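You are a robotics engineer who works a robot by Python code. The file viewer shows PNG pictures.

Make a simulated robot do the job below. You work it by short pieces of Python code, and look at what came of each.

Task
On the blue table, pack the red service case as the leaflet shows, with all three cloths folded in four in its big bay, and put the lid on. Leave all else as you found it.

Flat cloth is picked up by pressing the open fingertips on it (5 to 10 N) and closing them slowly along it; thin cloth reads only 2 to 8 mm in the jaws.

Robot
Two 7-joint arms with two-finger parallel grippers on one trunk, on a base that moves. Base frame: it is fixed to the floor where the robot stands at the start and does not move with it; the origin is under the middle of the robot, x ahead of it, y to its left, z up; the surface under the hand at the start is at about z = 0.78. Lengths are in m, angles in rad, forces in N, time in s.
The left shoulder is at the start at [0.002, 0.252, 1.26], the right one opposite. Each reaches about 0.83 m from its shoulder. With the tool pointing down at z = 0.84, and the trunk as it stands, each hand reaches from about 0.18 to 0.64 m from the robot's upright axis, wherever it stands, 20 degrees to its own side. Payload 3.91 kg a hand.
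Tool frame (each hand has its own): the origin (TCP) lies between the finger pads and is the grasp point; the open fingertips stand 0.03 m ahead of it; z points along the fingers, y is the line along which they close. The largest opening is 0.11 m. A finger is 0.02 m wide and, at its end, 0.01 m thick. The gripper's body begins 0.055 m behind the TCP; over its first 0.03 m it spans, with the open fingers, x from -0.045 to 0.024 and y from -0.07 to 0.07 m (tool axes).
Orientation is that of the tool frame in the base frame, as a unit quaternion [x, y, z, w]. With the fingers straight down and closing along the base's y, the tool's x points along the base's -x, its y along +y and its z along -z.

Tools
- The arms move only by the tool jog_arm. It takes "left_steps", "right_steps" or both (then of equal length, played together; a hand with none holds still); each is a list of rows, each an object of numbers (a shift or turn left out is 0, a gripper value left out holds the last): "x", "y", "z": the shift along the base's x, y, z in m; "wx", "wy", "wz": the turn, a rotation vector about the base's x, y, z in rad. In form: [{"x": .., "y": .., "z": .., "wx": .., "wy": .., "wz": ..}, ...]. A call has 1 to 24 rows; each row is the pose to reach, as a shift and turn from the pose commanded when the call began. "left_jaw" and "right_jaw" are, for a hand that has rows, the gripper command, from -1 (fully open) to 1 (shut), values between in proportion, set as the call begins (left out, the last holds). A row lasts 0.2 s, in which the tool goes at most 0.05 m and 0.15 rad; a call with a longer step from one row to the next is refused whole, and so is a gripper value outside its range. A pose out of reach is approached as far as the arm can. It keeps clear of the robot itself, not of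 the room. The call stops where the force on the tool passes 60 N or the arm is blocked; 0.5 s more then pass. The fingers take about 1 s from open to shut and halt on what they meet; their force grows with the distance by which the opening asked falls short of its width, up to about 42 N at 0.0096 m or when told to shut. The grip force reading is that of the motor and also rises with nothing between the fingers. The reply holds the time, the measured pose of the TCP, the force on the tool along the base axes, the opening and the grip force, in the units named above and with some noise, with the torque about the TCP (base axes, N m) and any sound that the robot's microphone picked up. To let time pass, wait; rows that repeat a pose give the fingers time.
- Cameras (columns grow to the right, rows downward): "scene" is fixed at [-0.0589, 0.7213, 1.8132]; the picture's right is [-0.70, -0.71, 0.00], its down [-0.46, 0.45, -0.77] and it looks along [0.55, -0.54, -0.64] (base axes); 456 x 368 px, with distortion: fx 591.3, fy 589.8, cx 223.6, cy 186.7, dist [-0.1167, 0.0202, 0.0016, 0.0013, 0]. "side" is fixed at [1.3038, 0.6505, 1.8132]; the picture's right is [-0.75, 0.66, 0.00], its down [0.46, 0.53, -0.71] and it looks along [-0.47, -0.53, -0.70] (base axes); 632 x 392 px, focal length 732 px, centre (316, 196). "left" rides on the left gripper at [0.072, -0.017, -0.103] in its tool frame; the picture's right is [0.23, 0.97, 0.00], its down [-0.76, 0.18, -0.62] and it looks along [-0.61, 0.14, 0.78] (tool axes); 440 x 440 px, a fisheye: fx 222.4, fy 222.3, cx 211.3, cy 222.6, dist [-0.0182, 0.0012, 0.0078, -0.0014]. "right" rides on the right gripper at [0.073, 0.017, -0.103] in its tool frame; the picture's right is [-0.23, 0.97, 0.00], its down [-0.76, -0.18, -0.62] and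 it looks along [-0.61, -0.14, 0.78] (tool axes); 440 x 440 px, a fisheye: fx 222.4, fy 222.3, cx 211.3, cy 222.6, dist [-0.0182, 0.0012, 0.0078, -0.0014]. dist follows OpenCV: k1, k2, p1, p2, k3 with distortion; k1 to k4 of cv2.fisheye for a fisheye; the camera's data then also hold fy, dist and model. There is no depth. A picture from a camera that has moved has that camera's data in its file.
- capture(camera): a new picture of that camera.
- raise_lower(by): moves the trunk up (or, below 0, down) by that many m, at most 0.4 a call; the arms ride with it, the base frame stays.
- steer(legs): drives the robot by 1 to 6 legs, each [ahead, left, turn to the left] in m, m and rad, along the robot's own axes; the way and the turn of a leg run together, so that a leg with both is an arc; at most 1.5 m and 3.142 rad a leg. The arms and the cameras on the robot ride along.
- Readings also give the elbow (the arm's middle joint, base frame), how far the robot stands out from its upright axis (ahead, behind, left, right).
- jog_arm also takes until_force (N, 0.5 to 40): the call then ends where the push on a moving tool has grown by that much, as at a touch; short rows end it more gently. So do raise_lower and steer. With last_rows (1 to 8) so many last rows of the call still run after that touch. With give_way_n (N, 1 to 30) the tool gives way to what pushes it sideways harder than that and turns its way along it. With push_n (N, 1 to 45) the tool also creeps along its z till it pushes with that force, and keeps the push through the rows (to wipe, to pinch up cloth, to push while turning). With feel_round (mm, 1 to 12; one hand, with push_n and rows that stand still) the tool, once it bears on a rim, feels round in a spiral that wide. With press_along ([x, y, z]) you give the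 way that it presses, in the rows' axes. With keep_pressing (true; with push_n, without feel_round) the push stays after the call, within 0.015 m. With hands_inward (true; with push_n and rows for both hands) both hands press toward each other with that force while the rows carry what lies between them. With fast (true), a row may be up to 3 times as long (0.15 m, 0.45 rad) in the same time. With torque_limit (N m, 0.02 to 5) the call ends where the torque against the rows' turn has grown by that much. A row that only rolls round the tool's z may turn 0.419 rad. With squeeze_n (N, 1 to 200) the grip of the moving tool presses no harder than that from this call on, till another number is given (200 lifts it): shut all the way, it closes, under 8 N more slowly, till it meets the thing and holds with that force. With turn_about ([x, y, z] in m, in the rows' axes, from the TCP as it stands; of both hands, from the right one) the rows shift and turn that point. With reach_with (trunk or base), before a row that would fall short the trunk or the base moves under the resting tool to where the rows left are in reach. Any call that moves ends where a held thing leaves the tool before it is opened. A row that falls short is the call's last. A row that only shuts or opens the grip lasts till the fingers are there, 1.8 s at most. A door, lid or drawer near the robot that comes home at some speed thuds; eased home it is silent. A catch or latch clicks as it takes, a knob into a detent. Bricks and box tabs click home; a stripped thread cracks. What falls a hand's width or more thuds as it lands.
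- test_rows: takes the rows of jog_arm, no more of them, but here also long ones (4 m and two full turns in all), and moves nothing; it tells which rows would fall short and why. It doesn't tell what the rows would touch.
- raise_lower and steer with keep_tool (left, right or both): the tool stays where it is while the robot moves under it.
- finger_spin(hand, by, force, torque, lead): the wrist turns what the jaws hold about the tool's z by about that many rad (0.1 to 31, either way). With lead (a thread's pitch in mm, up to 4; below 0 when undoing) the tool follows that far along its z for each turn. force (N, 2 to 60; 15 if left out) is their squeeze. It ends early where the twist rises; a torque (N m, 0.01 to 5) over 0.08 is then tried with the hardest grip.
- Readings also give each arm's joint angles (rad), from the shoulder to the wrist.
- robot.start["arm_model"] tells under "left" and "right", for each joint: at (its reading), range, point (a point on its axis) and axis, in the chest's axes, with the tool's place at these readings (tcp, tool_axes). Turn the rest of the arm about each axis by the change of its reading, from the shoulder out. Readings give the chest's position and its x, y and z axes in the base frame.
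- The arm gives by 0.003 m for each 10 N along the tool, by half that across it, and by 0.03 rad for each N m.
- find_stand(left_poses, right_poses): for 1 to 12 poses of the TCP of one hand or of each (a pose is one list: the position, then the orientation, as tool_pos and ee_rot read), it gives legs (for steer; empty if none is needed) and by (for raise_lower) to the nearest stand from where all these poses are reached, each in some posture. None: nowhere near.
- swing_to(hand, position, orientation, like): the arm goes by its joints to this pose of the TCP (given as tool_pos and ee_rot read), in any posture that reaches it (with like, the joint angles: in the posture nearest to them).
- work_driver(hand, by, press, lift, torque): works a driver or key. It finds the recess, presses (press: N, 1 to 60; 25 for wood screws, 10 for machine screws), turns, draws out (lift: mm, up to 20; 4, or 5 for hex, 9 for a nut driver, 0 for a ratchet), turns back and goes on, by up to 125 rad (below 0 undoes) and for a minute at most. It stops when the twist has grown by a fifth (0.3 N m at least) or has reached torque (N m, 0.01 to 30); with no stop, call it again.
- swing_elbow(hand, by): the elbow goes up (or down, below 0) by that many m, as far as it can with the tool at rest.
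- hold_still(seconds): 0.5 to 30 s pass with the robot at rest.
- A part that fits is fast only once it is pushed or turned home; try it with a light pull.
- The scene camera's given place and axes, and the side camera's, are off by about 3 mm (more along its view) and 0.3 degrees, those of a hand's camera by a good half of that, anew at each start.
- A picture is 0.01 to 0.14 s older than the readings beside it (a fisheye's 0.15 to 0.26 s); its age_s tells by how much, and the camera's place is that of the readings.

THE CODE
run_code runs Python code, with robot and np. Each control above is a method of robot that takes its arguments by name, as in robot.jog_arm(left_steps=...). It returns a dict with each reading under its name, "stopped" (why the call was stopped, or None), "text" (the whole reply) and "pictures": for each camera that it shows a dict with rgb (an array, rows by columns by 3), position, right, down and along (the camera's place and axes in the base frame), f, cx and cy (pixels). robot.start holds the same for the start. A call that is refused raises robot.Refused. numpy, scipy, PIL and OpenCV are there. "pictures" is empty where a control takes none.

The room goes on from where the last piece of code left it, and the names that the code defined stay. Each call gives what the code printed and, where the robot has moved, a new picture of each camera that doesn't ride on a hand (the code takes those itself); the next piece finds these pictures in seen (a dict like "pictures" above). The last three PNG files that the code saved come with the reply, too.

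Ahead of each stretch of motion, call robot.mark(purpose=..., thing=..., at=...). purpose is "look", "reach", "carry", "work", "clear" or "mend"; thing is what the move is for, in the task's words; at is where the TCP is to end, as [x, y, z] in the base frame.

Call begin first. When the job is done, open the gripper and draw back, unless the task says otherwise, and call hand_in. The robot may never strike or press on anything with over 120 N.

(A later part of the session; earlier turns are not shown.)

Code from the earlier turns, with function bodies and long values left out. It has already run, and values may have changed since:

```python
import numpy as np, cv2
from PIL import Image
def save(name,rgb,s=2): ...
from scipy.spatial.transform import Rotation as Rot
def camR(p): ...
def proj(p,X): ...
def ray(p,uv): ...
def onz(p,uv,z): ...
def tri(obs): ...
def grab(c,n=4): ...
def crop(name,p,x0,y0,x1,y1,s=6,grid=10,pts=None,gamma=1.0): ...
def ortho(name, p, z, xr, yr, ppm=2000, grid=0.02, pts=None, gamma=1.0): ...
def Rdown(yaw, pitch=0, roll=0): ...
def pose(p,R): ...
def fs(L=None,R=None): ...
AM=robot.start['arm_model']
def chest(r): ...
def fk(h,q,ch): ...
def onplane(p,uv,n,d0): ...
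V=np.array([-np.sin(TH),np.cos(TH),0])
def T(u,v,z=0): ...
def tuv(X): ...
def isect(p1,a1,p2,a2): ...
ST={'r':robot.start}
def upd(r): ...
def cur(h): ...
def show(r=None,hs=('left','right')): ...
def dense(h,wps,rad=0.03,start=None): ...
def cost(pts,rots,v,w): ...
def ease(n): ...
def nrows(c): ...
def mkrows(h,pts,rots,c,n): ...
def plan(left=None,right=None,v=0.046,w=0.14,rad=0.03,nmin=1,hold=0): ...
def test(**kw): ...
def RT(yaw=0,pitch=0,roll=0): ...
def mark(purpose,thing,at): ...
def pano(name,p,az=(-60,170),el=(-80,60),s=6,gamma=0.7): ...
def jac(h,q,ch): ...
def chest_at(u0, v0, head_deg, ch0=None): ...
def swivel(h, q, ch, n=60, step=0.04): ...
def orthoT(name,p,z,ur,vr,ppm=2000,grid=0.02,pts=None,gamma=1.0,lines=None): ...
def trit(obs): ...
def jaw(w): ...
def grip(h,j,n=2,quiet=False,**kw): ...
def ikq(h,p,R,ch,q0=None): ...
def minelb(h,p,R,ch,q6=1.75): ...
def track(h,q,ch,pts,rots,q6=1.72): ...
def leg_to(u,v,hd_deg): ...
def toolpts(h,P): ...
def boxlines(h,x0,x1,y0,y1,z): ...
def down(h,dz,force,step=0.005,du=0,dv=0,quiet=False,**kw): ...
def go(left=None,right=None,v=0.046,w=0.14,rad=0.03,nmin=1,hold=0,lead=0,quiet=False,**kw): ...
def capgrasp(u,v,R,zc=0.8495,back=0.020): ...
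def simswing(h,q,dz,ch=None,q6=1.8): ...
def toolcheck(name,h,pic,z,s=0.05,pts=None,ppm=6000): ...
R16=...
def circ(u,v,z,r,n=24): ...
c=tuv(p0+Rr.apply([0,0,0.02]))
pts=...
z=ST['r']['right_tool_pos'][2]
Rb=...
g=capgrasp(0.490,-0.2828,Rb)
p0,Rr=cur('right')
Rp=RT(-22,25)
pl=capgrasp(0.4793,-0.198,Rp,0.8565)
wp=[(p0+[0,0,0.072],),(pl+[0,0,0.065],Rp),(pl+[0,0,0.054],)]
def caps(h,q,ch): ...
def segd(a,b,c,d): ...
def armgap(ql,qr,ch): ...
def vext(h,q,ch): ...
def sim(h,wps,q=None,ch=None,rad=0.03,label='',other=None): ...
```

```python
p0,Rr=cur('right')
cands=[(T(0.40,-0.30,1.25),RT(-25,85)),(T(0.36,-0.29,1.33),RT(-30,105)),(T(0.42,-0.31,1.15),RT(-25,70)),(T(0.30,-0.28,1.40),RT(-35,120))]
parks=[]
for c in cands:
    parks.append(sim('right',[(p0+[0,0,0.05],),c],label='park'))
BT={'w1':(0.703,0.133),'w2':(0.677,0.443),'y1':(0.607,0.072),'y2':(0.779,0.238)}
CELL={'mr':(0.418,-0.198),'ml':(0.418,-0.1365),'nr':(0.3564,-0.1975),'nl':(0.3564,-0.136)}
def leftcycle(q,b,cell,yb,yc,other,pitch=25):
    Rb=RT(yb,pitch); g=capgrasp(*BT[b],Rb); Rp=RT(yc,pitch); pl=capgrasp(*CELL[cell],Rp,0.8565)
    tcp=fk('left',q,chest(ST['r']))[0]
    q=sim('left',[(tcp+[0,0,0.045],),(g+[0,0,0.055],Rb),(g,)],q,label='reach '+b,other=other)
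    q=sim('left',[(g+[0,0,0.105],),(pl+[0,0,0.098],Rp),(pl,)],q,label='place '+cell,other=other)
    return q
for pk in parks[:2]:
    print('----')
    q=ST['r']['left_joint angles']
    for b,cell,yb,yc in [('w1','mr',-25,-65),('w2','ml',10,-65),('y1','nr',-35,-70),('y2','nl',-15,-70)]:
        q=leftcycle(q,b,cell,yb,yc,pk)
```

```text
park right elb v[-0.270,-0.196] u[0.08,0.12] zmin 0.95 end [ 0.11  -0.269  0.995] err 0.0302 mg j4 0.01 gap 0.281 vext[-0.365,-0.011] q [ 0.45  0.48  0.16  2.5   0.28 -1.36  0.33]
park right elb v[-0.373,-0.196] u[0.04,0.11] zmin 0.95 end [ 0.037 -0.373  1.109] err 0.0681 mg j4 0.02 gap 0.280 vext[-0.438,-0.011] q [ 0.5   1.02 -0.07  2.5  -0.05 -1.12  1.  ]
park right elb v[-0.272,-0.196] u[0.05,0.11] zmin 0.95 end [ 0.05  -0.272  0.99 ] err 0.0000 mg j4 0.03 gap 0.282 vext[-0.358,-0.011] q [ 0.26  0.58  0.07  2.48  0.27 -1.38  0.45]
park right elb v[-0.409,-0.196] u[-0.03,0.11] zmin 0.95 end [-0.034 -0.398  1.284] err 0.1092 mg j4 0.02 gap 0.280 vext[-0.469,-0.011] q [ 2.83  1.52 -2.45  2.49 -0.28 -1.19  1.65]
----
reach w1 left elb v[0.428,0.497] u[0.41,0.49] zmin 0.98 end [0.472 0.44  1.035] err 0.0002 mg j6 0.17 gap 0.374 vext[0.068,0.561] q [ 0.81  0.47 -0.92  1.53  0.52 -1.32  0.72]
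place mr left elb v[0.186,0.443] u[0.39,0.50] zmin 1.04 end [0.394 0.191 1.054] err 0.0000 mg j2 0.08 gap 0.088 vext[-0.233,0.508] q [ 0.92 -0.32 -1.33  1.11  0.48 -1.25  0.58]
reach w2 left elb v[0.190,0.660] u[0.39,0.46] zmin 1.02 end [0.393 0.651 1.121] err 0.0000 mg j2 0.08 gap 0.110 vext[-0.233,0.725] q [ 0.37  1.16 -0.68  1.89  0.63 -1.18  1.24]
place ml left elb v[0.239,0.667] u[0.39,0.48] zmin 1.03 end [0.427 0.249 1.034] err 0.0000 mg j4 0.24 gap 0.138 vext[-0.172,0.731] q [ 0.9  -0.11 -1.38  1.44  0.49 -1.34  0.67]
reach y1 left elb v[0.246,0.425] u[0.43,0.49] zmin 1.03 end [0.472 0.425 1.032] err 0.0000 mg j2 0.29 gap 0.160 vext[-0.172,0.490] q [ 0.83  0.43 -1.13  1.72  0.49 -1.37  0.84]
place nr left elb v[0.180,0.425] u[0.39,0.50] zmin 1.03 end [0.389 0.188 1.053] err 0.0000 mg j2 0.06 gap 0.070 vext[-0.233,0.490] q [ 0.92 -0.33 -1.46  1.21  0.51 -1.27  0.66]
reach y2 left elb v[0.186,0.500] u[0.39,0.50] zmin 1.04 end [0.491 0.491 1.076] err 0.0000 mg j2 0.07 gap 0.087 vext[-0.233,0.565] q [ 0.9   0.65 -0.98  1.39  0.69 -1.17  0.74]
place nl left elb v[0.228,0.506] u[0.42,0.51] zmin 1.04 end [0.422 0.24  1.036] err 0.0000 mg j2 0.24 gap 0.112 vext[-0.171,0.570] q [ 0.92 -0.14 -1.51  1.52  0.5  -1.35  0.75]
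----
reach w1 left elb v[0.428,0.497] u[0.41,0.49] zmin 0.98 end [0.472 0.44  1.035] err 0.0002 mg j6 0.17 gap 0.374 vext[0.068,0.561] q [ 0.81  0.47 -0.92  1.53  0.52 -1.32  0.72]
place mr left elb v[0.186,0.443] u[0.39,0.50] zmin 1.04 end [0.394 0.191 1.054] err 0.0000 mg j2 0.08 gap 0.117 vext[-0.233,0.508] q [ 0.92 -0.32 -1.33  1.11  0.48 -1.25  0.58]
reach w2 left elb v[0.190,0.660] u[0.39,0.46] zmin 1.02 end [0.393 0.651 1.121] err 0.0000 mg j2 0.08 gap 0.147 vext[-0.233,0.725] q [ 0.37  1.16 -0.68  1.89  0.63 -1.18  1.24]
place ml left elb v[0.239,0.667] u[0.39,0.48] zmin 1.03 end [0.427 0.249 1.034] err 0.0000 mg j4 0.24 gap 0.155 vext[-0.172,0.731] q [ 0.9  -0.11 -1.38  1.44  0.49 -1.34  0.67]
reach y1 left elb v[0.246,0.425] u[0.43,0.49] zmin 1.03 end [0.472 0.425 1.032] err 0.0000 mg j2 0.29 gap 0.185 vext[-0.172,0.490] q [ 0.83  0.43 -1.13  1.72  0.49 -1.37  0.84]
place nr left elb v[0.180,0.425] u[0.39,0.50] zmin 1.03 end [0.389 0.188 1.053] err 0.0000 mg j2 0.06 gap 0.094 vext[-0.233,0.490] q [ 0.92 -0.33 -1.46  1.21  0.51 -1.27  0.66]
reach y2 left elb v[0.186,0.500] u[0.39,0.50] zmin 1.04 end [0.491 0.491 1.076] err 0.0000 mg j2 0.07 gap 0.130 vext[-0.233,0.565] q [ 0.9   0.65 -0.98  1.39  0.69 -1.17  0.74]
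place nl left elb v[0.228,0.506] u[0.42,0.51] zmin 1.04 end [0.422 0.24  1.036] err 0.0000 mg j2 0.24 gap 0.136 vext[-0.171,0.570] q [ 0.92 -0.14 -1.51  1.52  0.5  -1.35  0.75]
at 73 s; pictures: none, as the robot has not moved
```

```python
def leftcycle(q,b,cell,yb,yc,other,ch,pitch=25,roll=0):
    Rb=RT(yb,pitch); g=capgrasp(*BT[b],Rb); Rp=RT(yc,pitch); pl=capgrasp(*CELL[cell],Rp,0.8565)
    tcp=fk('left',q,ch)[0]
    q=sim('left',[(tcp+[0,0,0.045],),(g+[0,0,0.055],Rb),(g,)],q,ch,label='reach '+b,other=other)
    q=sim('left',[(g+[0,0,0.105],),(pl+[0,0,0.098],Rp),(pl,)],q,ch,label='place '+cell,other=other)
    return q
pk=sim('right',[(p0+[0,0,0.05],),(T(0.46,-0.19,1.27),RT(-15,85))],label='park')
for st in [(0.17,0.04,-11),(0.18,0.03,-5)]:
    ch=chest_at(*st); print('----',st,'right vext',vext('right',pk,ch),tuv(fk('right',pk,ch)[2][[1,3,5]]).round(3).tolist(),tuv(fk('right',pk,ch)[0]))
    q=ST['r']['left_joint angles']
    for b,cell,yb,yc in [('w1','mr',-20,-55),('w2','ml',30,-55),('y1','nr',-30,-60),('y2','nl',-5,-60)]:
        q=leftcycle(q,b,cell,yb,yc,pk,ch)
```

```text
park right elb v[-0.259,-0.196] u[0.10,0.19] zmin 0.95 end [ 0.194 -0.259  1.022] err 0.0241 mg j4 0.02 gap 0.274 vext[-0.324,-0.011] q [ 0.72  0.4  -0.29  2.49  0.11 -1.51  0.47]
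---- (0.17, 0.04, -11) right vext (np.float64(-0.44281878114183154), np.float64(-0.13135743136077077)) [[0.084, -0.196, 1.261], [0.231, -0.378, 1.022], [0.335, -0.264, 1.289]] [ 0.5183 -0.3107  1.2726]
reach w1 left elb v[0.313,0.431] u[0.44,0.51] zmin 0.98 end [0.46  0.428 1.043] err 0.0002 mg j6 0.17 gap 0.301 vext[0.018,0.496] q [ 0.61  0.75 -0.81  1.82  0.56 -1.31  0.78]
place mr left elb v[0.152,0.433] u[0.45,0.50] zmin 1.01 end [0.451 0.17  1.011] err 0.0000 mg j6 0.24 gap 0.083 vext[-0.235,0.498] q [ 0.82 -0.01 -1.44  1.69  0.36 -1.5   0.93]
reach w2 left elb v[0.164,0.579] u[0.40,0.48] zmin 1.01 end [0.402 0.572 1.2  ] err 0.0000 mg j4 0.14 gap 0.106 vext[-0.235,0.644] q [ 0.36  1.43 -0.84  1.88  0.72 -1.01  1.61]
place ml left elb v[0.199,0.584] u[0.39,0.53] zmin 1.04 end [0.503 0.213 1.044] err 0.0001 mg j4 0.01 gap 0.136 vext[-0.173,0.649] q [ 0.99  0.16 -1.64  1.92  0.46 -1.46  1.15]
reach y1 left elb v[0.209,0.423] u[0.50,0.53] zmin 1.04 end [0.511 0.419 1.097] err 0.0000 mg j4 0.34 gap 0.157 vext[-0.173,0.487] q [ 0.96  0.81 -1.44  2.04  0.55 -1.24  1.16]
place nr left elb v[0.126,0.425] u[0.48,0.55] zmin 1.05 end [0.478 0.139 1.053] err 0.0000 mg j4 0.26 gap 0.076 vext[-0.233,0.490] q [ 1.02 -0.07 -1.72  1.76  0.5  -1.44  1.19]
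reach y2 left elb v[0.135,0.480] u[0.48,0.54] zmin 1.05 end [0.506 0.468 1.147] err 0.0000 mg j2 0.32 gap 0.097 vext[-0.233,0.545] q [ 1.07  1.   -1.38  1.6   0.82 -1.    1.07]
place nl left elb v[0.168,0.489] u[0.50,0.55] zmin 1.05 end [0.502 0.184 1.055] err 0.0000 mg j4 0.19 gap 0.129 vext[-0.171,0.554] q [ 1.04  0.08 -1.79  1.98  0.46 -1.48  1.27]
---- (0.18, 0.03, -5) right vext (np.float64(-0.4441866914289859), np.float64(-0.1490647180567507)) [[0.119, -0.214, 1.261], [0.284, -0.379, 1.022], [0.376, -0.256, 1.289]] [ 0.563  -0.2824  1.2726]
reach w1 left elb v[0.330,0.421] u[0.42,0.48] zmin 0.98 end [0.443 0.416 1.035] err 0.0002 mg j6 0.17 gap 0.301 vext[0.058,0.486] q [ 0.67  0.66 -0.86  1.77  0.55 -1.31  0.71]
place mr left elb v[0.156,0.422] u[0.43,0.48] zmin 1.01 end [0.432 0.174 1.006] err 0.0000 mg j6 0.24 gap 0.069 vext[-0.235,0.487] q [ 0.79 -0.07 -1.46  1.69  0.35 -1.5   0.86]
reach w2 left elb v[0.168,0.576] u[0.37,0.45] zmin 1.00 end [0.369 0.566 1.157] err 0.0000 mg j4 0.18 gap 0.091 vext[-0.235,0.641] q [ 0.4   1.28 -0.76  1.83  0.7  -1.12  1.43]
place ml left elb v[0.207,0.583] u[0.36,0.51] zmin 1.04 end [0.483 0.222 1.036] err 0.0001 mg j4 0.05 gap 0.124 vext[-0.173,0.648] q [ 0.95  0.11 -1.64  1.91  0.45 -1.46  1.07]
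reach y1 left elb v[0.218,0.422] u[0.48,0.51] zmin 1.04 end [0.486 0.419 1.084] err 0.0000 mg j4 0.37 gap 0.145 vext[-0.173,0.487] q [ 0.95  0.73 -1.41  2.    0.56 -1.25  1.06]
place nr left elb v[0.135,0.424] u[0.46,0.53] zmin 1.05 end [0.463 0.149 1.045] err 0.0000 mg j2 0.25 gap 0.067 vext[-0.233,0.489] q [ 0.98 -0.12 -1.74  1.76  0.48 -1.44  1.12]
reach y2 left elb v[0.144,0.472] u[0.46,0.52] zmin 1.05 end [0.488 0.46  1.132] err 0.0000 mg j2 0.27 gap 0.083 vext[-0.233,0.537] q [ 1.07  0.88 -1.34  1.54  0.82 -1.03  0.97]
place nl left elb v[0.179,0.480] u[0.49,0.53] zmin 1.05 end [0.486 0.196 1.048] err 0.0000 mg j4 0.22 gap 0.119 vext[-0.171,0.545] q [ 1.02  0.04 -1.8   1.98  0.45 -1.47  1.21]
at 73 s; pictures: none, as the robot has not moved
```

```python
ch=chest(ST['r']); ql=ST['r']['left_joint angles']; qr=ST['r']['right_joint angles']
pL0=cur('left')[0]
for yb in (0,15,30):
    Rw2=RT(yb,30); gw2=capgrasp(*BT['w2'],Rw2)
    ql1=sim('left',[(gw2+[0,0,0.045],Rw2)],ql,label='L to w2 yaw %d'%yb)
    qs=simswing('left',ql1,-0.12); print(vext('left',qs,ch))
for yb,yc in [(18,-10),(18,10),(5,-10)]:
    Rw1=RT(yb,33); gw1=capgrasp(*BT['w1'],Rw1); Rp=RT(yc,33); pl=capgrasp(*CELL['mr'],Rp,0.8565)
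    q=sim('right',[(p0+[0,0,0.05],),(gw1+[0,0,0.05],Rw1),(gw1,)],qr,label='R to w1',other=ql1)
    q=sim('right',[(gw1+[0,0,0.105],),(pl+[0,0,0.098],Rp),(pl,)],q,label='R place',other=ql1)
```

```text
L to w2 yaw 0 left elb v[0.428,0.616] u[0.32,0.42] zmin 0.98 end [0.321 0.616 1.027] err 0.0002 mg j6 0.17 gap 0.292 vext[0.130,0.681] q [ 0.01  0.8   0.02  2.02  0.5  -1.38  0.67]
 swing -> [0.298 0.424 0.935] [ 0.2   0.11  0.46  2.02  0.11 -1.62 -0.05]
(np.float64(0.3301611085211785), np.float64(0.5260003257233019))
L to w2 yaw 15 left elb v[0.428,0.602] u[0.34,0.42] zmin 0.98 end [0.336 0.602 1.021] err 0.0002 mg j6 0.17 gap 0.292 vext[0.130,0.667] q [ 0.1   0.77 -0.07  2.02  0.37 -1.52  0.95]
 swing -> [0.301 0.414 0.935] [ 0.21  0.1   0.39  2.02 -0.07 -1.63  0.22]
(np.float64(0.3301611085211785), np.float64(0.5137672126862689))
L to w2 yaw 30 left elb v[0.428,0.587] u[0.36,0.43] zmin 0.98 end [0.355 0.587 1.018] err 0.0002 mg j6 0.17 gap 0.292 vext[0.130,0.652] q [ 0.19  0.75 -0.17  1.98  0.28 -1.66  1.21]
 swing -> [0.311 0.41  0.937] [ 0.24  0.1   0.31  1.98 -0.22 -1.69  0.5 ]
(np.float64(0.3301611085211785), np.float64(0.49930109555404206))
R to w1 right elb v[-0.201,-0.024] u[0.10,0.31] zmin 0.95 end [ 0.313 -0.024  1.06 ] err 0.0000 mg j2 0.03 gap 0.147 vext[-0.266,0.200] q [ 0.89 -0.38 -0.79  0.75  0.24 -0.98  0.15]
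R place right elb v[-0.233,-0.024] u[0.01,0.32] zmin 0.96 end [ 0.008 -0.215  0.96 ] err 0.0000 mg j2 0.03 gap 0.146 vext[-0.298,0.200] q [ 0.05  0.48 -0.31  2.15  0.27 -1.35  0.33]
R to w1 right elb v[-0.201,-0.024] u[0.10,0.31] zmin 0.95 end [ 0.313 -0.024  1.06 ] err 0.0000 mg j2 0.03 gap 0.147 vext[-0.266,0.200] q [ 0.89 -0.38 -0.79  0.75  0.24 -0.98  0.15]
R place right elb v[-0.263,-0.024] u[0.00,0.32] zmin 0.97 end [ 0.003 -0.24   0.974] err 0.0000 mg j2 0.03 gap 0.146 vext[-0.327,0.200] q [ 0.06  0.56 -0.25  2.1   0.58 -1.27 -0.05]
R to w1 right elb v[-0.201,-0.015] u[0.10,0.32] zmin 0.95 end [ 0.316 -0.015  1.068] err 0.0000 mg j2 0.00 gap 0.135 vext[-0.266,0.212] q [ 0.92 -0.4  -0.89  0.72  0.13 -1.    0.5 ]
R place right elb v[-0.271,-0.015] u[0.01,0.32] zmin 0.97 end [ 0.01  -0.252  0.98 ] err 0.0000 mg j2 0.00 gap 0.134 vext[-0.334,0.212] q [ 0.11  0.61 -0.42  2.15  0.3  -1.31  0.47]
at 73 s; pictures: none, as the robot has not moved
```

```python
Rw2=RT(25,35); gw2=capgrasp(*BT['w2'],Rw2); hv=gw2+[0,0,0.04]
ql1=sim('left',[(hv,Rw2)],ql)
sw=swivel('left',ql1,ch,n=70)
qq,e=min([s for s in sw if s[1][2]<1.1],key=lambda s:abs(s[1][1]-0.405)); print(qq,e,vext('left',qq,ch))
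for t in np.linspace(0,1,6):
    x=np.array(ql)*(1-t)+qq*t; tc,_,P,_=fk('left',x,ch); print(np.round(tuv(tc),3),np.round(tuv(P[3]),3))
mark('clear','second blue bottle',p0)
grip('right',jaw(0.048),1,quiet=True)
mark('reach','far white bottle',gw2)
r=upd(robot.swing_to(hand='left',position=[float(x) for x in hv],orientation=[float(x) for x in Rw2.as_quat()],like=[float(x) for x in qq])); show(r)
L4=grab('left',4)
toolcheck('a.png','left',L4,0.860,0.06,pts=[BT['w2']]);
pano('b.png',L4,(-20,120),(-70,50),8);
```

```text
left elb v[0.428,0.590] u[0.34,0.42] zmin 0.98 end [0.336 0.59  1.011] err 0.0002 mg j6 0.17 gap 0.292 vext[0.130,0.655] q [ 0.12  0.74 -0.15  2.02  0.18 -1.57  1.14]
[ 0.1855  0.0535  0.3363  2.0181 -0.2351 -1.5462  0.4074] [0.288  0.4027 0.9319] (np.float64(0.3301611085211785), np.float64(0.5010050723721925))
[0.659 0.205 1.   ] [0.401 0.413 0.975]
[0.676 0.237 0.991] [0.381 0.41  0.963]
[0.687 0.278 0.976] [0.359 0.408 0.953]
[0.69  0.326 0.956] [0.337 0.406 0.944]
[0.684 0.38  0.932] [0.313 0.404 0.937]
[0.667 0.438 0.906] [0.288 0.403 0.932]
t 75.5 stopped: None | base [0.1131, 0.1794, -0.207] chest [0.0942, 0.1837, 1.2629] trunk [-0.515, -0.001]
  left uvz [0.6669 0.4384 0.9086] zdir [ 0.526  0.24  -0.816] yaw 25.1 F [ 0.2 -0.   0.1] w 0.11 gf 0.1 elb [0.288 0.399 0.931] q [ 0.19  0.04  0.35  2.03 -0.24 -1.54  0.4 ]
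  right uvz [ 0.4713 -0.1956  0.8747] zdir [ 0.392 -0.162 -0.905] yaw -22.2 F [ 0.1 -0.   0. ] w 0.0484 gf 0.0 elb [ 0.104 -0.196  0.953] q [ 0.32  0.32 -0.39  1.92  0.18 -1.58  0.49]
  >> stops so far: 2
at 75 s; pictures: scene, side, a.png, b.png
```

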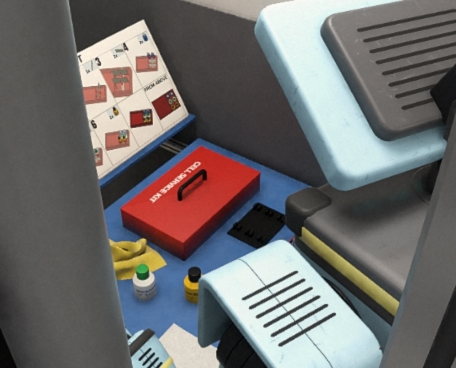

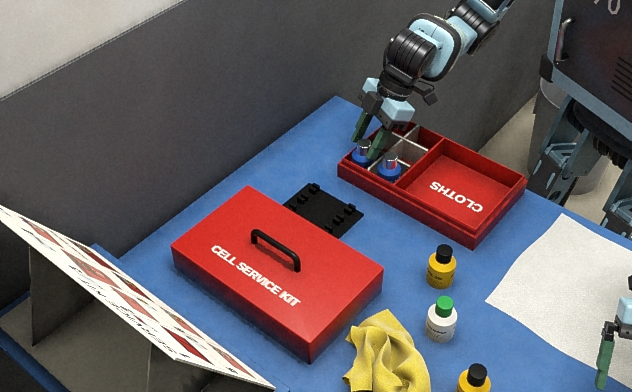

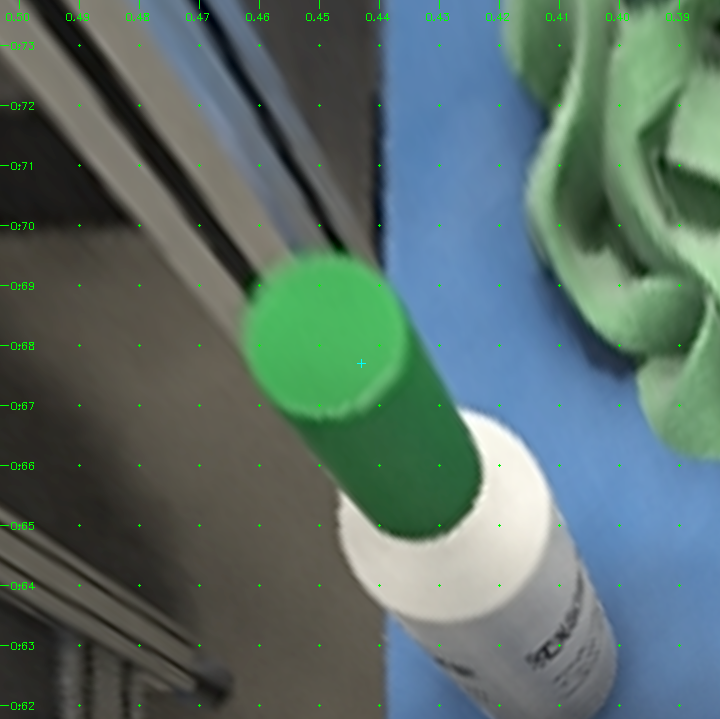

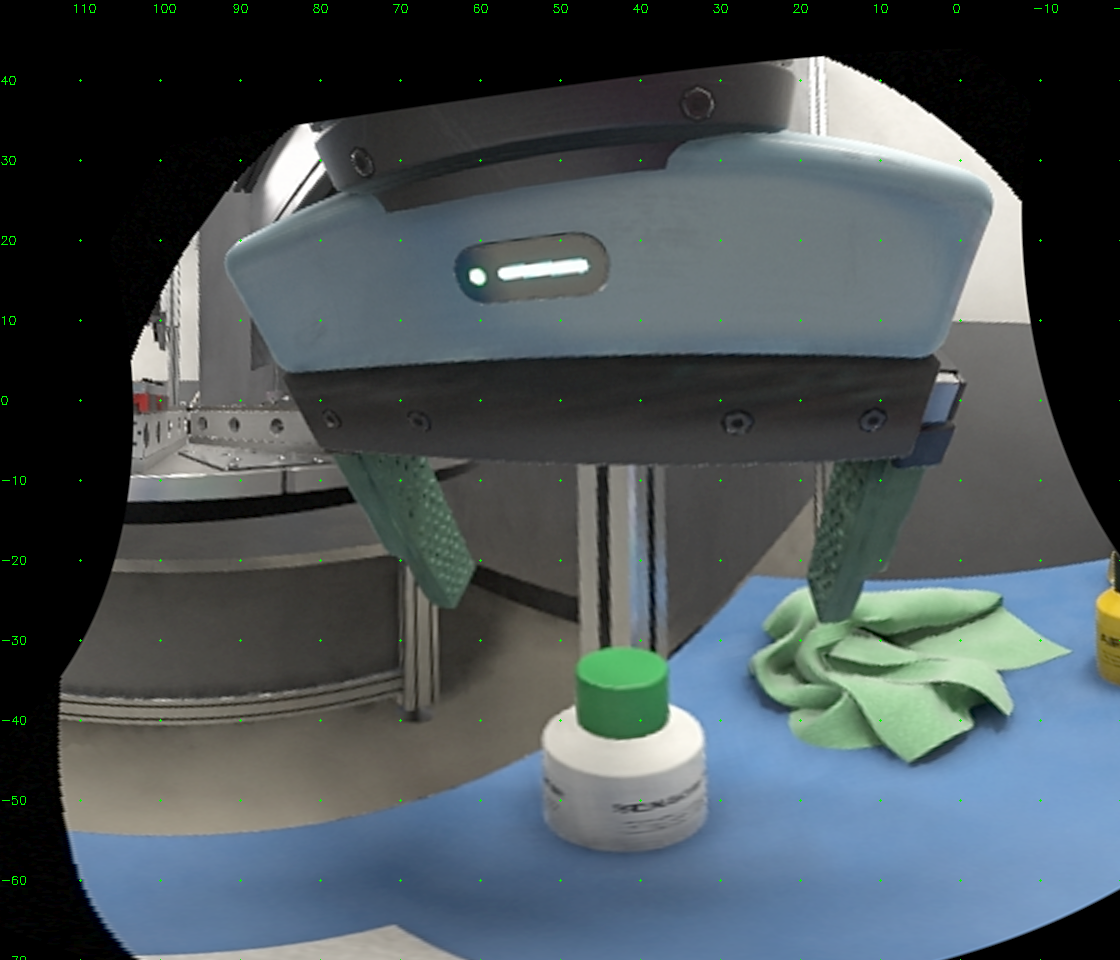

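```python
gw2=capgrasp(0.681,0.4485,Rw2)
p0,Rr=cur('right'); Rw1=RT(18,33); gw1=capgrasp(*BT['w1'],Rw1)
wpR=[(p0+[0,0,0.055],),(gw1+T(-0.02,-0.01,0.055),Rw1),(gw1+[0,0,0.028],)]
wpL=[(gw2,Rw2)]
sim('right',wpR); sim('left',wpL)
if test(left=wpL,right=wpR,rad=0.02):
    mark('reach','white bottles',gw1)
    go(left=wpL,right=wpR,rad=0.02,v=0.042,left_jaw=jaw(0.05))
    R18=grab('right',4); L5=grab('left',4)
    a=toolcheck(None,'right',R18,0.860,0.05,pts=[BT['w1']]); b=toolcheck(None,'left',L5,0.860,0.05,pts=[(0.681,0.4485)])
    Image.fromarray(np.hstack([b[:595,:595],a[:595,:595]])).save('a.png')
    crop('b.png',R18,0,0,440,300,3,20,gamma=0.8);
```

```text
right elb v[-0.202,-0.030] u[0.10,0.31] zmin 0.95 end [ 0.313 -0.03   1.059] err 0.0000 mg j2 0.04 gap 0.145 vext[-0.266,0.200] q [ 0.9  -0.36 -0.79  0.86  0.24 -1.08  0.16]
 left elb v[0.400,0.402] u[0.28,0.29] zmin 0.93 end [0.277 0.402 0.93 ] err 0.0000 mg j2 0.44 gap 0.374 vext[0.330,0.507] q [ 0.16  0.04  0.35  1.92 -0.23 -1.41  0.42]
12 rows: every row is in reach
t 80.1 stopped: None | base [0.1131, 0.1794, -0.207] chest [0.0938, 0.1839, 1.2631] trunk [-0.515, -0.001]
  left uvz [0.6703 0.4431 0.8654] zdir [ 0.52   0.248 -0.817] yaw 25.2 F [ 0.1 -0.   0.5] w 0.0496 gf 0.1 elb [0.277 0.401 0.93 ] q [ 0.16  0.04  0.35  1.92 -0.24 -1.41  0.43]
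  right uvz [0.6925 0.1302 0.8938] zdir [ 0.516  0.161 -0.841] yaw 17.9 F [ 0.1 -0.  -0.1] w 0.0484 gf 0.0 elb [ 0.332 -0.06   1.081] q [ 1.03 -0.27 -1.12  0.85  0.5  -1.02  0.35]
  >> left joints allow a turn about the tool's z of: [4.712, -0.349]
  >> right joints allow a turn about the tool's z of: [0.0, -3.665]
  >> stops so far: 2
at 80 s; pictures: scene, side, a.png, b.png
```

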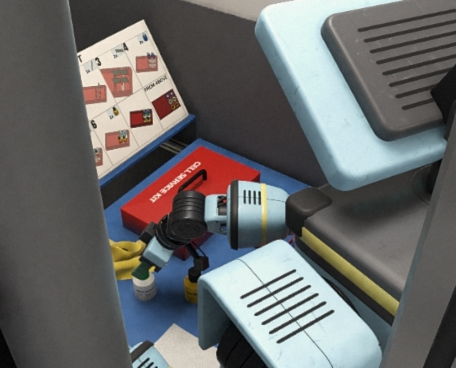

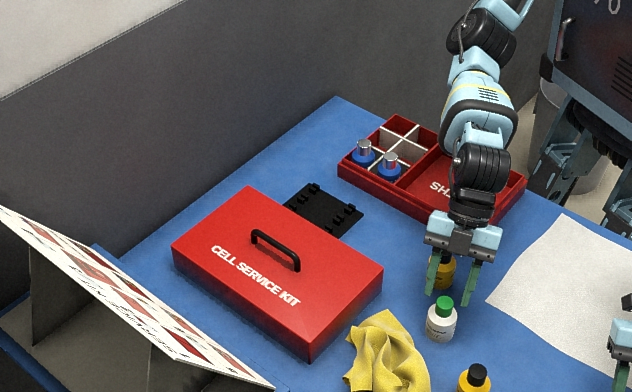

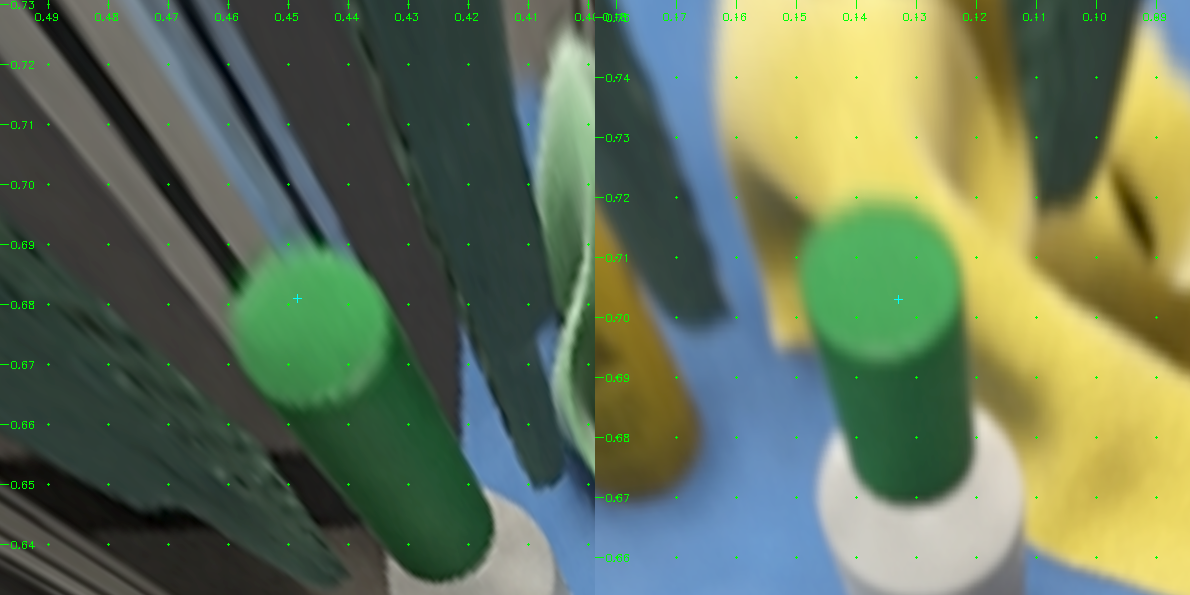

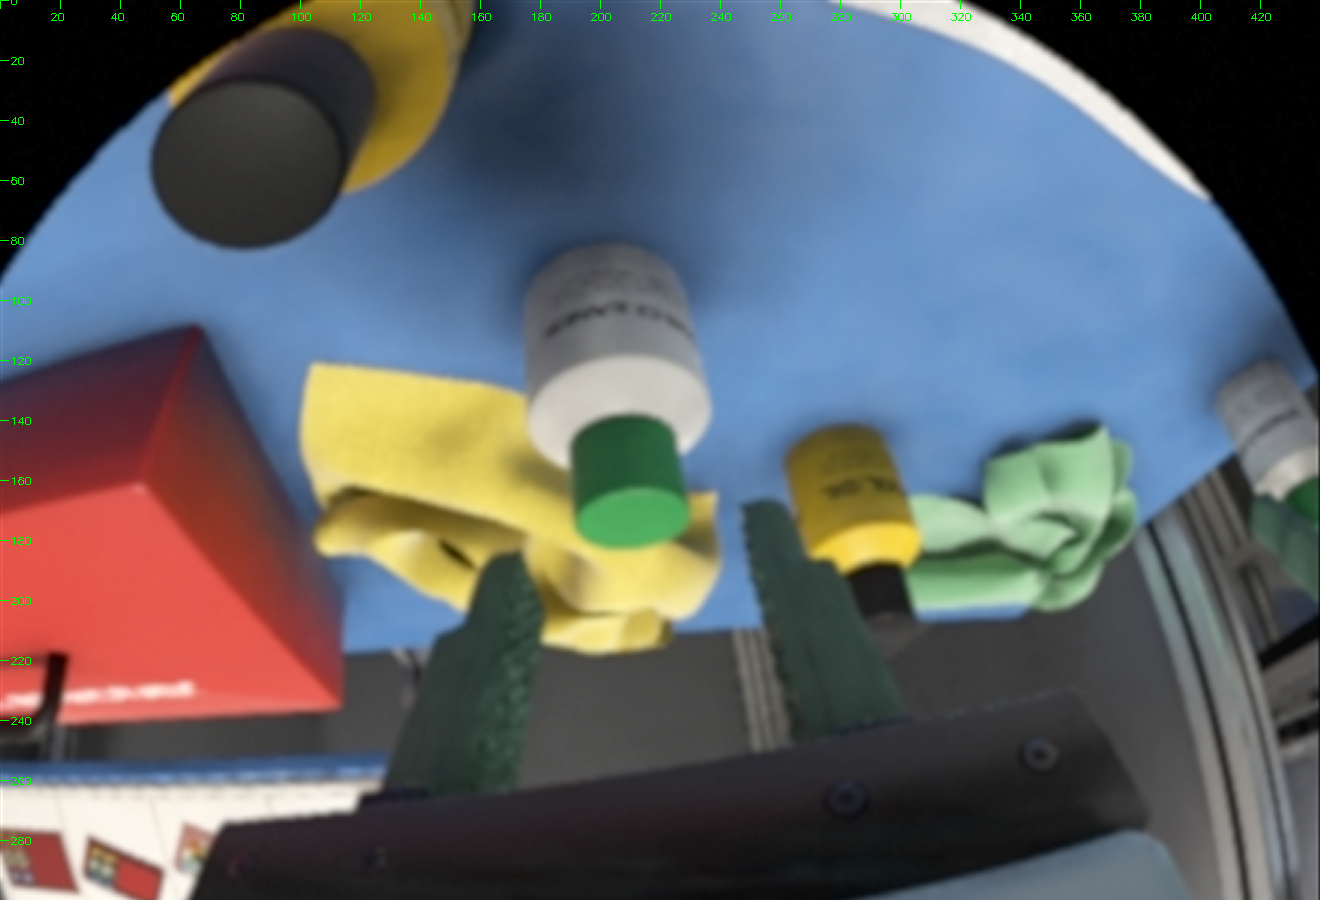

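```python
gw1=capgrasp(0.7065,0.136,Rw1); gw2=capgrasp(0.684,0.450,Rw2)
go(left=[(gw2,Rw2)],right=[(gw1,Rw1)],v=0.02,quiet=True)
r=upd(robot.jog_arm(left_steps=[{}],right_steps=[{}],left_jaw=1.0,right_jaw=1.0)); show(r)
p0,Rr=cur('right'); Rp=RT(-10,33); pl=capgrasp(*CELL['mr'],Rp,0.8565)
wp=[(p0+T(-0.01,0,0.105),),(pl+T(0.0,0.02,0.098),Rp),(pl+[0,0,0.056],)]
sim('right',wp,rad=0.015)
```

```text
t 82.5 stopped: None | base [0.1131, 0.1794, -0.207] chest [0.0931, 0.1838, 1.2633] trunk [-0.515, -0.001]
  left uvz [0.6743 0.4452 0.8683] zdir [ 0.524  0.236 -0.819] yaw 24.8 F [0.1 0.2 5.2] w 0.0264 gf 41.9 elb [0.28  0.404 0.931] q [ 0.16  0.04  0.36  1.91 -0.22 -1.41  0.42]
  right uvz [0.6959 0.1327 0.8677] zdir [ 0.519  0.171 -0.837] yaw 18.1 F [ 0.2 -0.7  3.3] w 0.0267 gf 42.6 elb [ 0.344 -0.058  1.102] q [ 1.13 -0.28 -1.4   0.71  0.74 -0.84  0.44]
  >> left joints allow a turn about the tool's z of: [4.712, -0.349]
  >> right joints allow a turn about the tool's z of: [0.0, -3.491]
  >> stops so far: 2
 right elb v[-0.383,-0.058] u[0.08,0.36] zmin 1.10 end [ 0.078 -0.383  1.132] err 0.0000 mg j2 0.12 gap 0.147 vext[-0.448,0.202] q [ 0.88  1.06 -1.29  2.27  0.49 -1.19  1.11]
at 83 s; pictures: scene, side
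```

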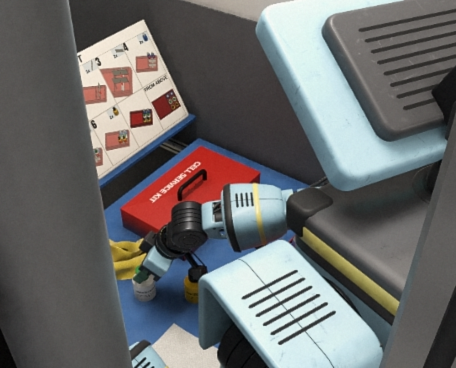

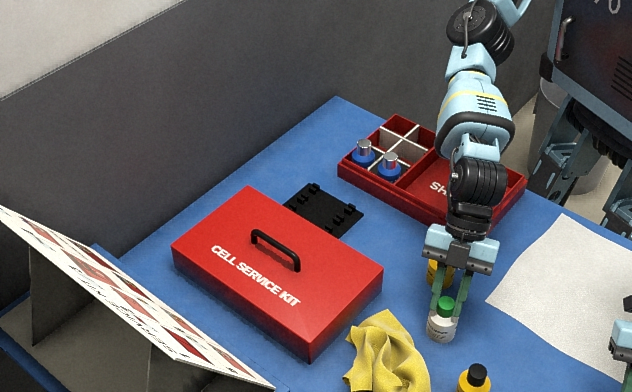

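```python
def lowpost(h,p,R,vtarget,q0=None,ch=None,q6=1.68,q2=-0.15):
    ch=ch or chest(ST['r']); q,err=ikq(h,p,R,ch,q0); assert err<0.002,err
    sw=[s for s in swivel(h,q,ch,n=80) if s[1][2]<1.2 and abs(s[0][5])<q6 and s[0][1]>q2]
    qq,e=min(sw,key=lambda s:abs(s[1][1]-vtarget)); print('posture',np.round(qq,2),'elbow',np.round(e,3),'vext',np.round(vext(h,qq,ch),3)); return qq
def jointpath(h,q0,q1,ch=None,n=7,off=None,other=None):
    ch=ch or chest(ST['r']); oh='left' if h=='right' else 'right'; other=ST['r'][oh+'_joint angles'] if other is None else other
    for t in np.linspace(0,1,n):
        x=np.array(q0)*(1-t)+np.array(q1)*t; tc,Rt,P,_=fk(h,x,ch)
        s='' if off is None else ' held %s'%np.round(tuv(tc+Rt@off),3)
        print('  tcp',np.round(tuv(tc),3),'zdir',np.round(tuv(Rt[:,2]),2),'elb',np.round(tuv(P[3]),3),'gap %.3f'%(armgap(x,other,ch) if h=='left' else armgap(other,x,ch)),s)
def swing(h,p,R,like):
    r=upd(robot.swing_to(hand=h,position=[float(x) for x in p],orientation=[float(x) for x in R.as_quat()],like=[float(x) for x in like])); show(r,[h]); return r
off=Rr.inv().apply(T(0.7065,0.136,0.781)-p0)
up=p0+T(-0.03,-0.01,0.115)
q1=sim('right',[(p0+[0,0,0.03],),(up,)])
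hv=pl+[0,0,0.10]
qq=lowpost('right',hv,Rp,-0.22,q1)
jointpath('right',q1,qq,off=off)
sim('right',[(pl,)],qq)
```

```text
right elb v[-0.131,-0.058] u[0.34,0.35] zmin 1.10 end [ 0.352 -0.131  1.129] err 0.0000 mg j2 0.12 gap 0.149 vext[-0.196,0.202] q [ 1.25 -0.08 -1.34  1.24  0.75 -1.17  0.62]
posture [ 0.22  0.51 -0.27  2.35  0.4  -1.68  0.39] elbow [ 0.05  -0.241  0.97 ] vext [-0.306 -0.011]
  tcp [0.666 0.123 0.983] zdir [ 0.52  0.17 -0.84] elb [ 0.352 -0.131  1.129] gap 0.154  held [0.676 0.126 0.896]
  tcp [0.634 0.102 0.974] zdir [ 0.49  0.25 -0.84] elb [ 0.32  -0.155  1.081] gap 0.178  held [0.641 0.114 0.888]
  tcp [0.604 0.059 0.97 ] zdir [ 0.49  0.29 -0.82] elb [ 0.278 -0.177  1.039] gap 0.223  held [0.611 0.078 0.885]
  tcp [0.571 0.001 0.965] zdir [ 0.51  0.27 -0.82] elb [ 0.227 -0.196  1.005] gap 0.281  held [0.578 0.021 0.881]
  tcp [ 0.527 -0.067  0.961] zdir [ 0.54  0.19 -0.82] elb [ 0.171 -0.212  0.981] gap 0.344  held [ 0.537 -0.05   0.876]
  tcp [ 0.472 -0.135  0.962] zdir [ 0.55  0.06 -0.83] elb [ 0.111 -0.227  0.969] gap 0.374  held [ 0.483 -0.126  0.876]
  tcp [ 0.407 -0.196  0.973] zdir [ 0.54 -0.09 -0.84] elb [ 0.05  -0.241  0.97 ] gap 0.374  held [ 0.418 -0.198  0.887]
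 right elb v[-0.241,-0.219] u[0.01,0.05] zmin 0.96 end [ 0.008 -0.219  0.962] err 0.0000 mg j4 0.17 gap 0.374 vext[-0.306,-0.011] q [ 0.06  0.49 -0.32  2.15  0.27 -1.35  0.35]
at 83 s; pictures: none, as the robot has not moved
```

```python
up=p0+T(-0.03,-0.01,0.135); hv=pl+[0,0,0.112]
mark('carry','near white bottle',pl)
go(right=[(p0+[0,0,0.04],),(up,)],rad=0.02,v=0.04)
q1=ST['r']['right_joint angles']
qq=lowpost('right',hv,Rp,-0.24,q1)
jointpath('right',q1,qq,off=off)
swing('right',hv,Rp,qq)
R19=grab('right',4)
def bottlecheck(name,h,pic,cell):
    p0,Rr=cur(h); c=tuv(p0+Rr.apply([0,0,0.02])); print(c,cell)
    pts=circ(c[0],c[1],c[2]+0.0095,0.0135)+circ(c[0],c[1],c[2]-0.0685,0.0225)+[T(0.4487,-0.1672,0.835),T(0.3875,-0.1672,0.835),T(0.5085,-0.1065,0.83),T(0.4487,-0.1085,0.835),T(0.3875,-0.1085,0.835),T(0.3875,-0.226,0.835),T(0.4487,-0.226,0.835)]
    crop(name,pic,90,0,330,230,4.5,20,gamma=0.8,pts=pts)
bottlecheck('a.png','right',R19,CELL['mr'])
```

```text
t 84.1 stopped: None | base [0.1131, 0.1794, -0.207] chest [0.0938, 0.1836, 1.2632] trunk [-0.515, -0.001]
  right uvz [0.6655 0.1229 1.0015] zdir [ 0.519  0.171 -0.837] yaw 18.1 F [ 0.1 -0.  -1.2] w 0.0264 gf 41.8 elb [ 0.355 -0.133  1.136] q [ 1.27 -0.08 -1.32  1.26  0.77 -1.22  0.62]
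  >> right joints allow a turn about the tool's z of: [2.094, -4.014]
  >> stops so far: 2
posture [ 0.28  0.6  -0.33  2.37  0.46 -1.67  0.49] elbow [ 0.055 -0.271  0.989] vext [-0.336 -0.011]
  tcp [0.665 0.123 1.002] zdir [ 0.52  0.17 -0.84] elb [ 0.355 -0.133  1.136] gap 0.156  held [0.676 0.127 0.915]
  tcp [0.635 0.092 0.989] zdir [ 0.49  0.24 -0.84] elb [ 0.323 -0.163  1.089] gap 0.188  held [0.642 0.104 0.903]
  tcp [0.604 0.044 0.981] zdir [ 0.49  0.27 -0.83] elb [ 0.281 -0.19   1.048] gap 0.237  held [0.61  0.062 0.896]
  tcp [ 0.568 -0.015  0.974] zdir [ 0.51  0.24 -0.83] elb [ 0.23  -0.214  1.015] gap 0.296  held [0.576 0.004 0.889]
  tcp [ 0.523 -0.08   0.97 ] zdir [ 0.53  0.17 -0.83] elb [ 0.173 -0.235  0.994] gap 0.356  held [ 0.532 -0.064  0.885]
  tcp [ 0.468 -0.143  0.973] zdir [ 0.54  0.05 -0.84] elb [ 0.114 -0.254  0.985] gap 0.374  held [ 0.479 -0.134  0.886]
  tcp [ 0.407 -0.196  0.985] zdir [ 0.54 -0.09 -0.84] elb [ 0.055 -0.271  0.989] gap 0.374  held [ 0.418 -0.198  0.899]
t 87.8 stopped: None | base [0.1131, 0.1794, -0.207] chest [0.0937, 0.1836, 1.2633] trunk [-0.515, -0.001]
  right uvz [ 0.408  -0.1965  0.9897] zdir [ 0.545 -0.099 -0.833] yaw -10.0 F [ 0.2 -0.2 -1.1] w 0.0264 gf 41.6 elb [ 0.056 -0.295  1.009] q [ 0.33  0.69 -0.4   2.37  0.5  -1.63  0.58]
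  >> stops so far: 2
[ 0.4188 -0.1985  0.973 ] (0.418, -0.198)
at 88 s; pictures: scene, side, a.png
```

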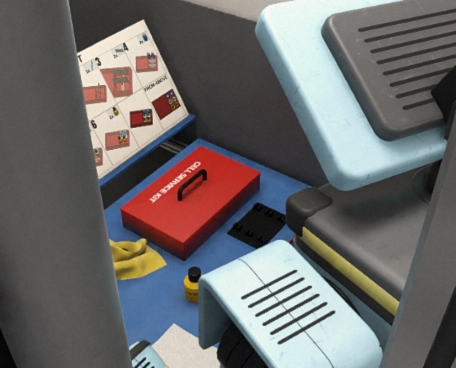

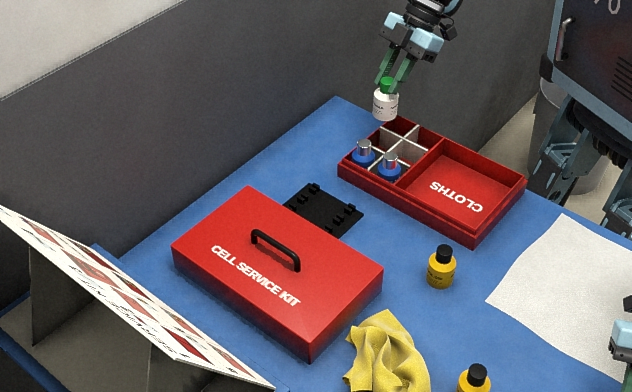

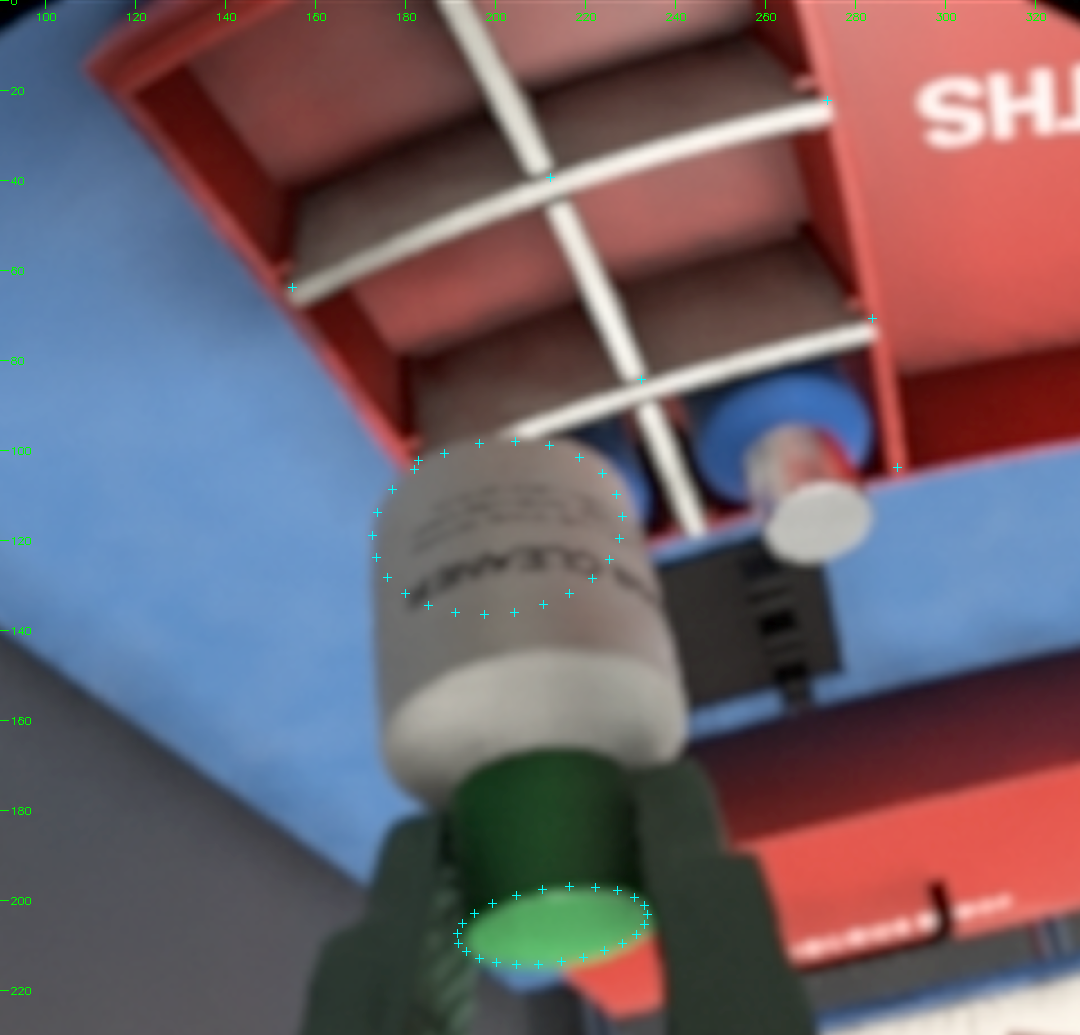

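```python
pl=capgrasp(0.4193,-0.198,Rp,0.8565)
go(right=[(pl+[0,0,0.052],Rp)],v=0.03,quiet=True)
down('right',0.059,4,step=0.005)
p0,Rr=cur('right'); pL0,RL0=cur('left')
RpL=RT(-60,35); plL=capgrasp(0.4193,-0.1365,RpL,0.8565)
for c in [(T(0.50,-0.32,1.16),RT(-22,70)),(T(0.52,-0.32,1.08),RT(-22,55)),(T(0.56,-0.32,1.02),RT(-22,45))]:
    pk=sim('right',[(p0+[0,0,0.05],),c],label='park')
    q=sim('left',[(pL0+T(0,-0.01,0.115),),(plL+T(0,0.02,0.108),RpL),(plL+[0,0,0.055],),(plL,)],other=pk,rad=0.015)
```

```text
t 92.6 stopped: stopped in row 12 (right hand): the force on the tool changed by as much as was asked; the commanded pose now lies on the row's line, as far along as the tool got | base [0.1131, 0.1794, -0.207] chest [0.094, 0.1839, 1.2632] trunk [-0.515, -0.001]
  right uvz [ 0.4086 -0.1962  0.8728] zdir [ 0.54  -0.095 -0.836] yaw -10.0 F [ 0.2 -0.2 -0.9] w 0.0264 gf 41.7 elb [ 0.014 -0.269  0.99 ] q [ 0.14  0.66 -0.48  2.15  0.31 -1.28  0.54]
  >> right joints allow a turn about the tool's z of: [2.094, -4.887]
  >> stops so far: 2
  >> stopped in row 12 (right hand): the force on the tool changed by as much as was asked; the commanded pose now lies on the row's line, as far along as the tool got
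  torque [0.0162 0.0379 0.02  ]
park right elb v[-0.319,-0.268] u[0.01,0.10] zmin 0.99 end [ 0.099 -0.319  1.037] err 0.0000 mg j4 0.20 gap 0.374 vext[-0.384,-0.011] q [ 0.53  0.7  -0.2   2.23  0.3  -1.27  0.58]
 left elb v[0.228,0.403] u[0.21,0.33] zmin 0.93 end [0.245 0.247 0.962] err 0.0000 mg j2 0.00 gap 0.127 vext[-0.172,0.509] q [ 0.27 -0.35 -0.8   1.53 -0.21 -1.28  0.12]
park right elb v[-0.309,-0.268] u[0.01,0.12] zmin 0.99 end [ 0.115 -0.309  1.03 ] err 0.0000 mg j4 0.26 gap 0.374 vext[-0.377,-0.011] q [ 0.57  0.65 -0.29  2.06  0.37 -1.36  0.54]
 left elb v[0.228,0.403] u[0.21,0.33] zmin 0.93 end [0.245 0.247 0.962] err 0.0000 mg j2 0.00 gap 0.112 vext[-0.172,0.509] q [ 0.27 -0.35 -0.8   1.53 -0.21 -1.28  0.12]
park right elb v[-0.292,-0.268] u[0.01,0.15] zmin 0.99 end [ 0.154 -0.292  1.028] err 0.0000 mg j4 0.27 gap 0.374 vext[-0.381,-0.011] q [ 0.66  0.55 -0.39  1.81  0.39 -1.37  0.48]
 left elb v[0.228,0.403] u[0.21,0.33] zmin 0.93 end [0.245 0.247 0.962] err 0.0000 mg j2 0.00 gap 0.093 vext[-0.172,0.509] q [ 0.27 -0.35 -0.8   1.53 -0.21 -1.28  0.12]
at 93 s; pictures: scene, side
```

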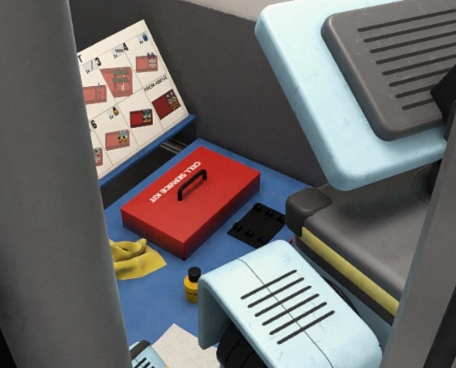

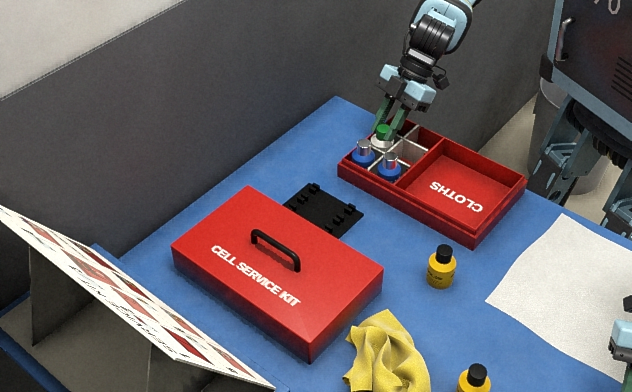

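```python
mark('clear','near white bottle',T(0.56,-0.315,1.04))
grip('right',jaw(0.048),1,quiet=True)
p0,Rr=cur('right'); pL0,RL0=cur('left')
PARK=(T(0.56,-0.315,1.04),RT(-22,45))
wpR=[(p0+[0,0,0.06],),PARK]
wpL=[(pL0+T(0,-0.005,0.115),),(T(0.56,0.14,0.985),RT(-25,35)),(plL+T(0,0.015,0.105),RpL),(plL+[0,0,0.062],)]
sim('right',wpR); 
if test(left=wpL,right=wpR,rad=0.025):
    mark('carry','far white bottle',plL)
    go(left=wpL,right=wpR,rad=0.025)
    L6=grab('left',4)
    bottlecheck('a.png','left',L6,CELL['ml'])
```

```text
right elb v[-0.295,-0.269] u[0.01,0.16] zmin 0.99 end [ 0.162 -0.295  1.034] err 0.0000 mg j4 0.25 gap 0.374 vext[-0.376,-0.011] q [ 0.7   0.55 -0.39  1.83  0.4  -1.42  0.49]
18 rows: every row is in reach
t 97.7 stopped: None | base [0.1131, 0.1794, -0.207] chest [0.0942, 0.1838, 1.2631] trunk [-0.515, -0.001]
  left uvz [ 0.4143 -0.1268  0.937 ] zdir [ 0.29  -0.498 -0.818] yaw -59.9 F [-0.2  0.  -0.8] w 0.0264 gf 41.7 elb [0.363 0.258 0.987] q [ 0.64 -0.17 -1.1   1.66  0.11 -1.48  0.52]
  right uvz [ 0.5597 -0.314   1.0405] zdir [ 0.652 -0.265 -0.71 ] yaw -22.0 F [-0.  -0.2 -0.1] w 0.0474 gf 0.0 elb [ 0.163 -0.295  1.034] q [ 0.7   0.55 -0.39  1.84  0.4  -1.44  0.48]
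  >> left joints allow a turn about the tool's z of: [4.538, 0.0]
  >> right joints allow a turn about the tool's z of: [2.269, -4.712]
  >> stops so far: 2
[ 0.42   -0.1368  0.9206] (0.418, -0.1365)
at 98 s; pictures: scene, side, a.png
```

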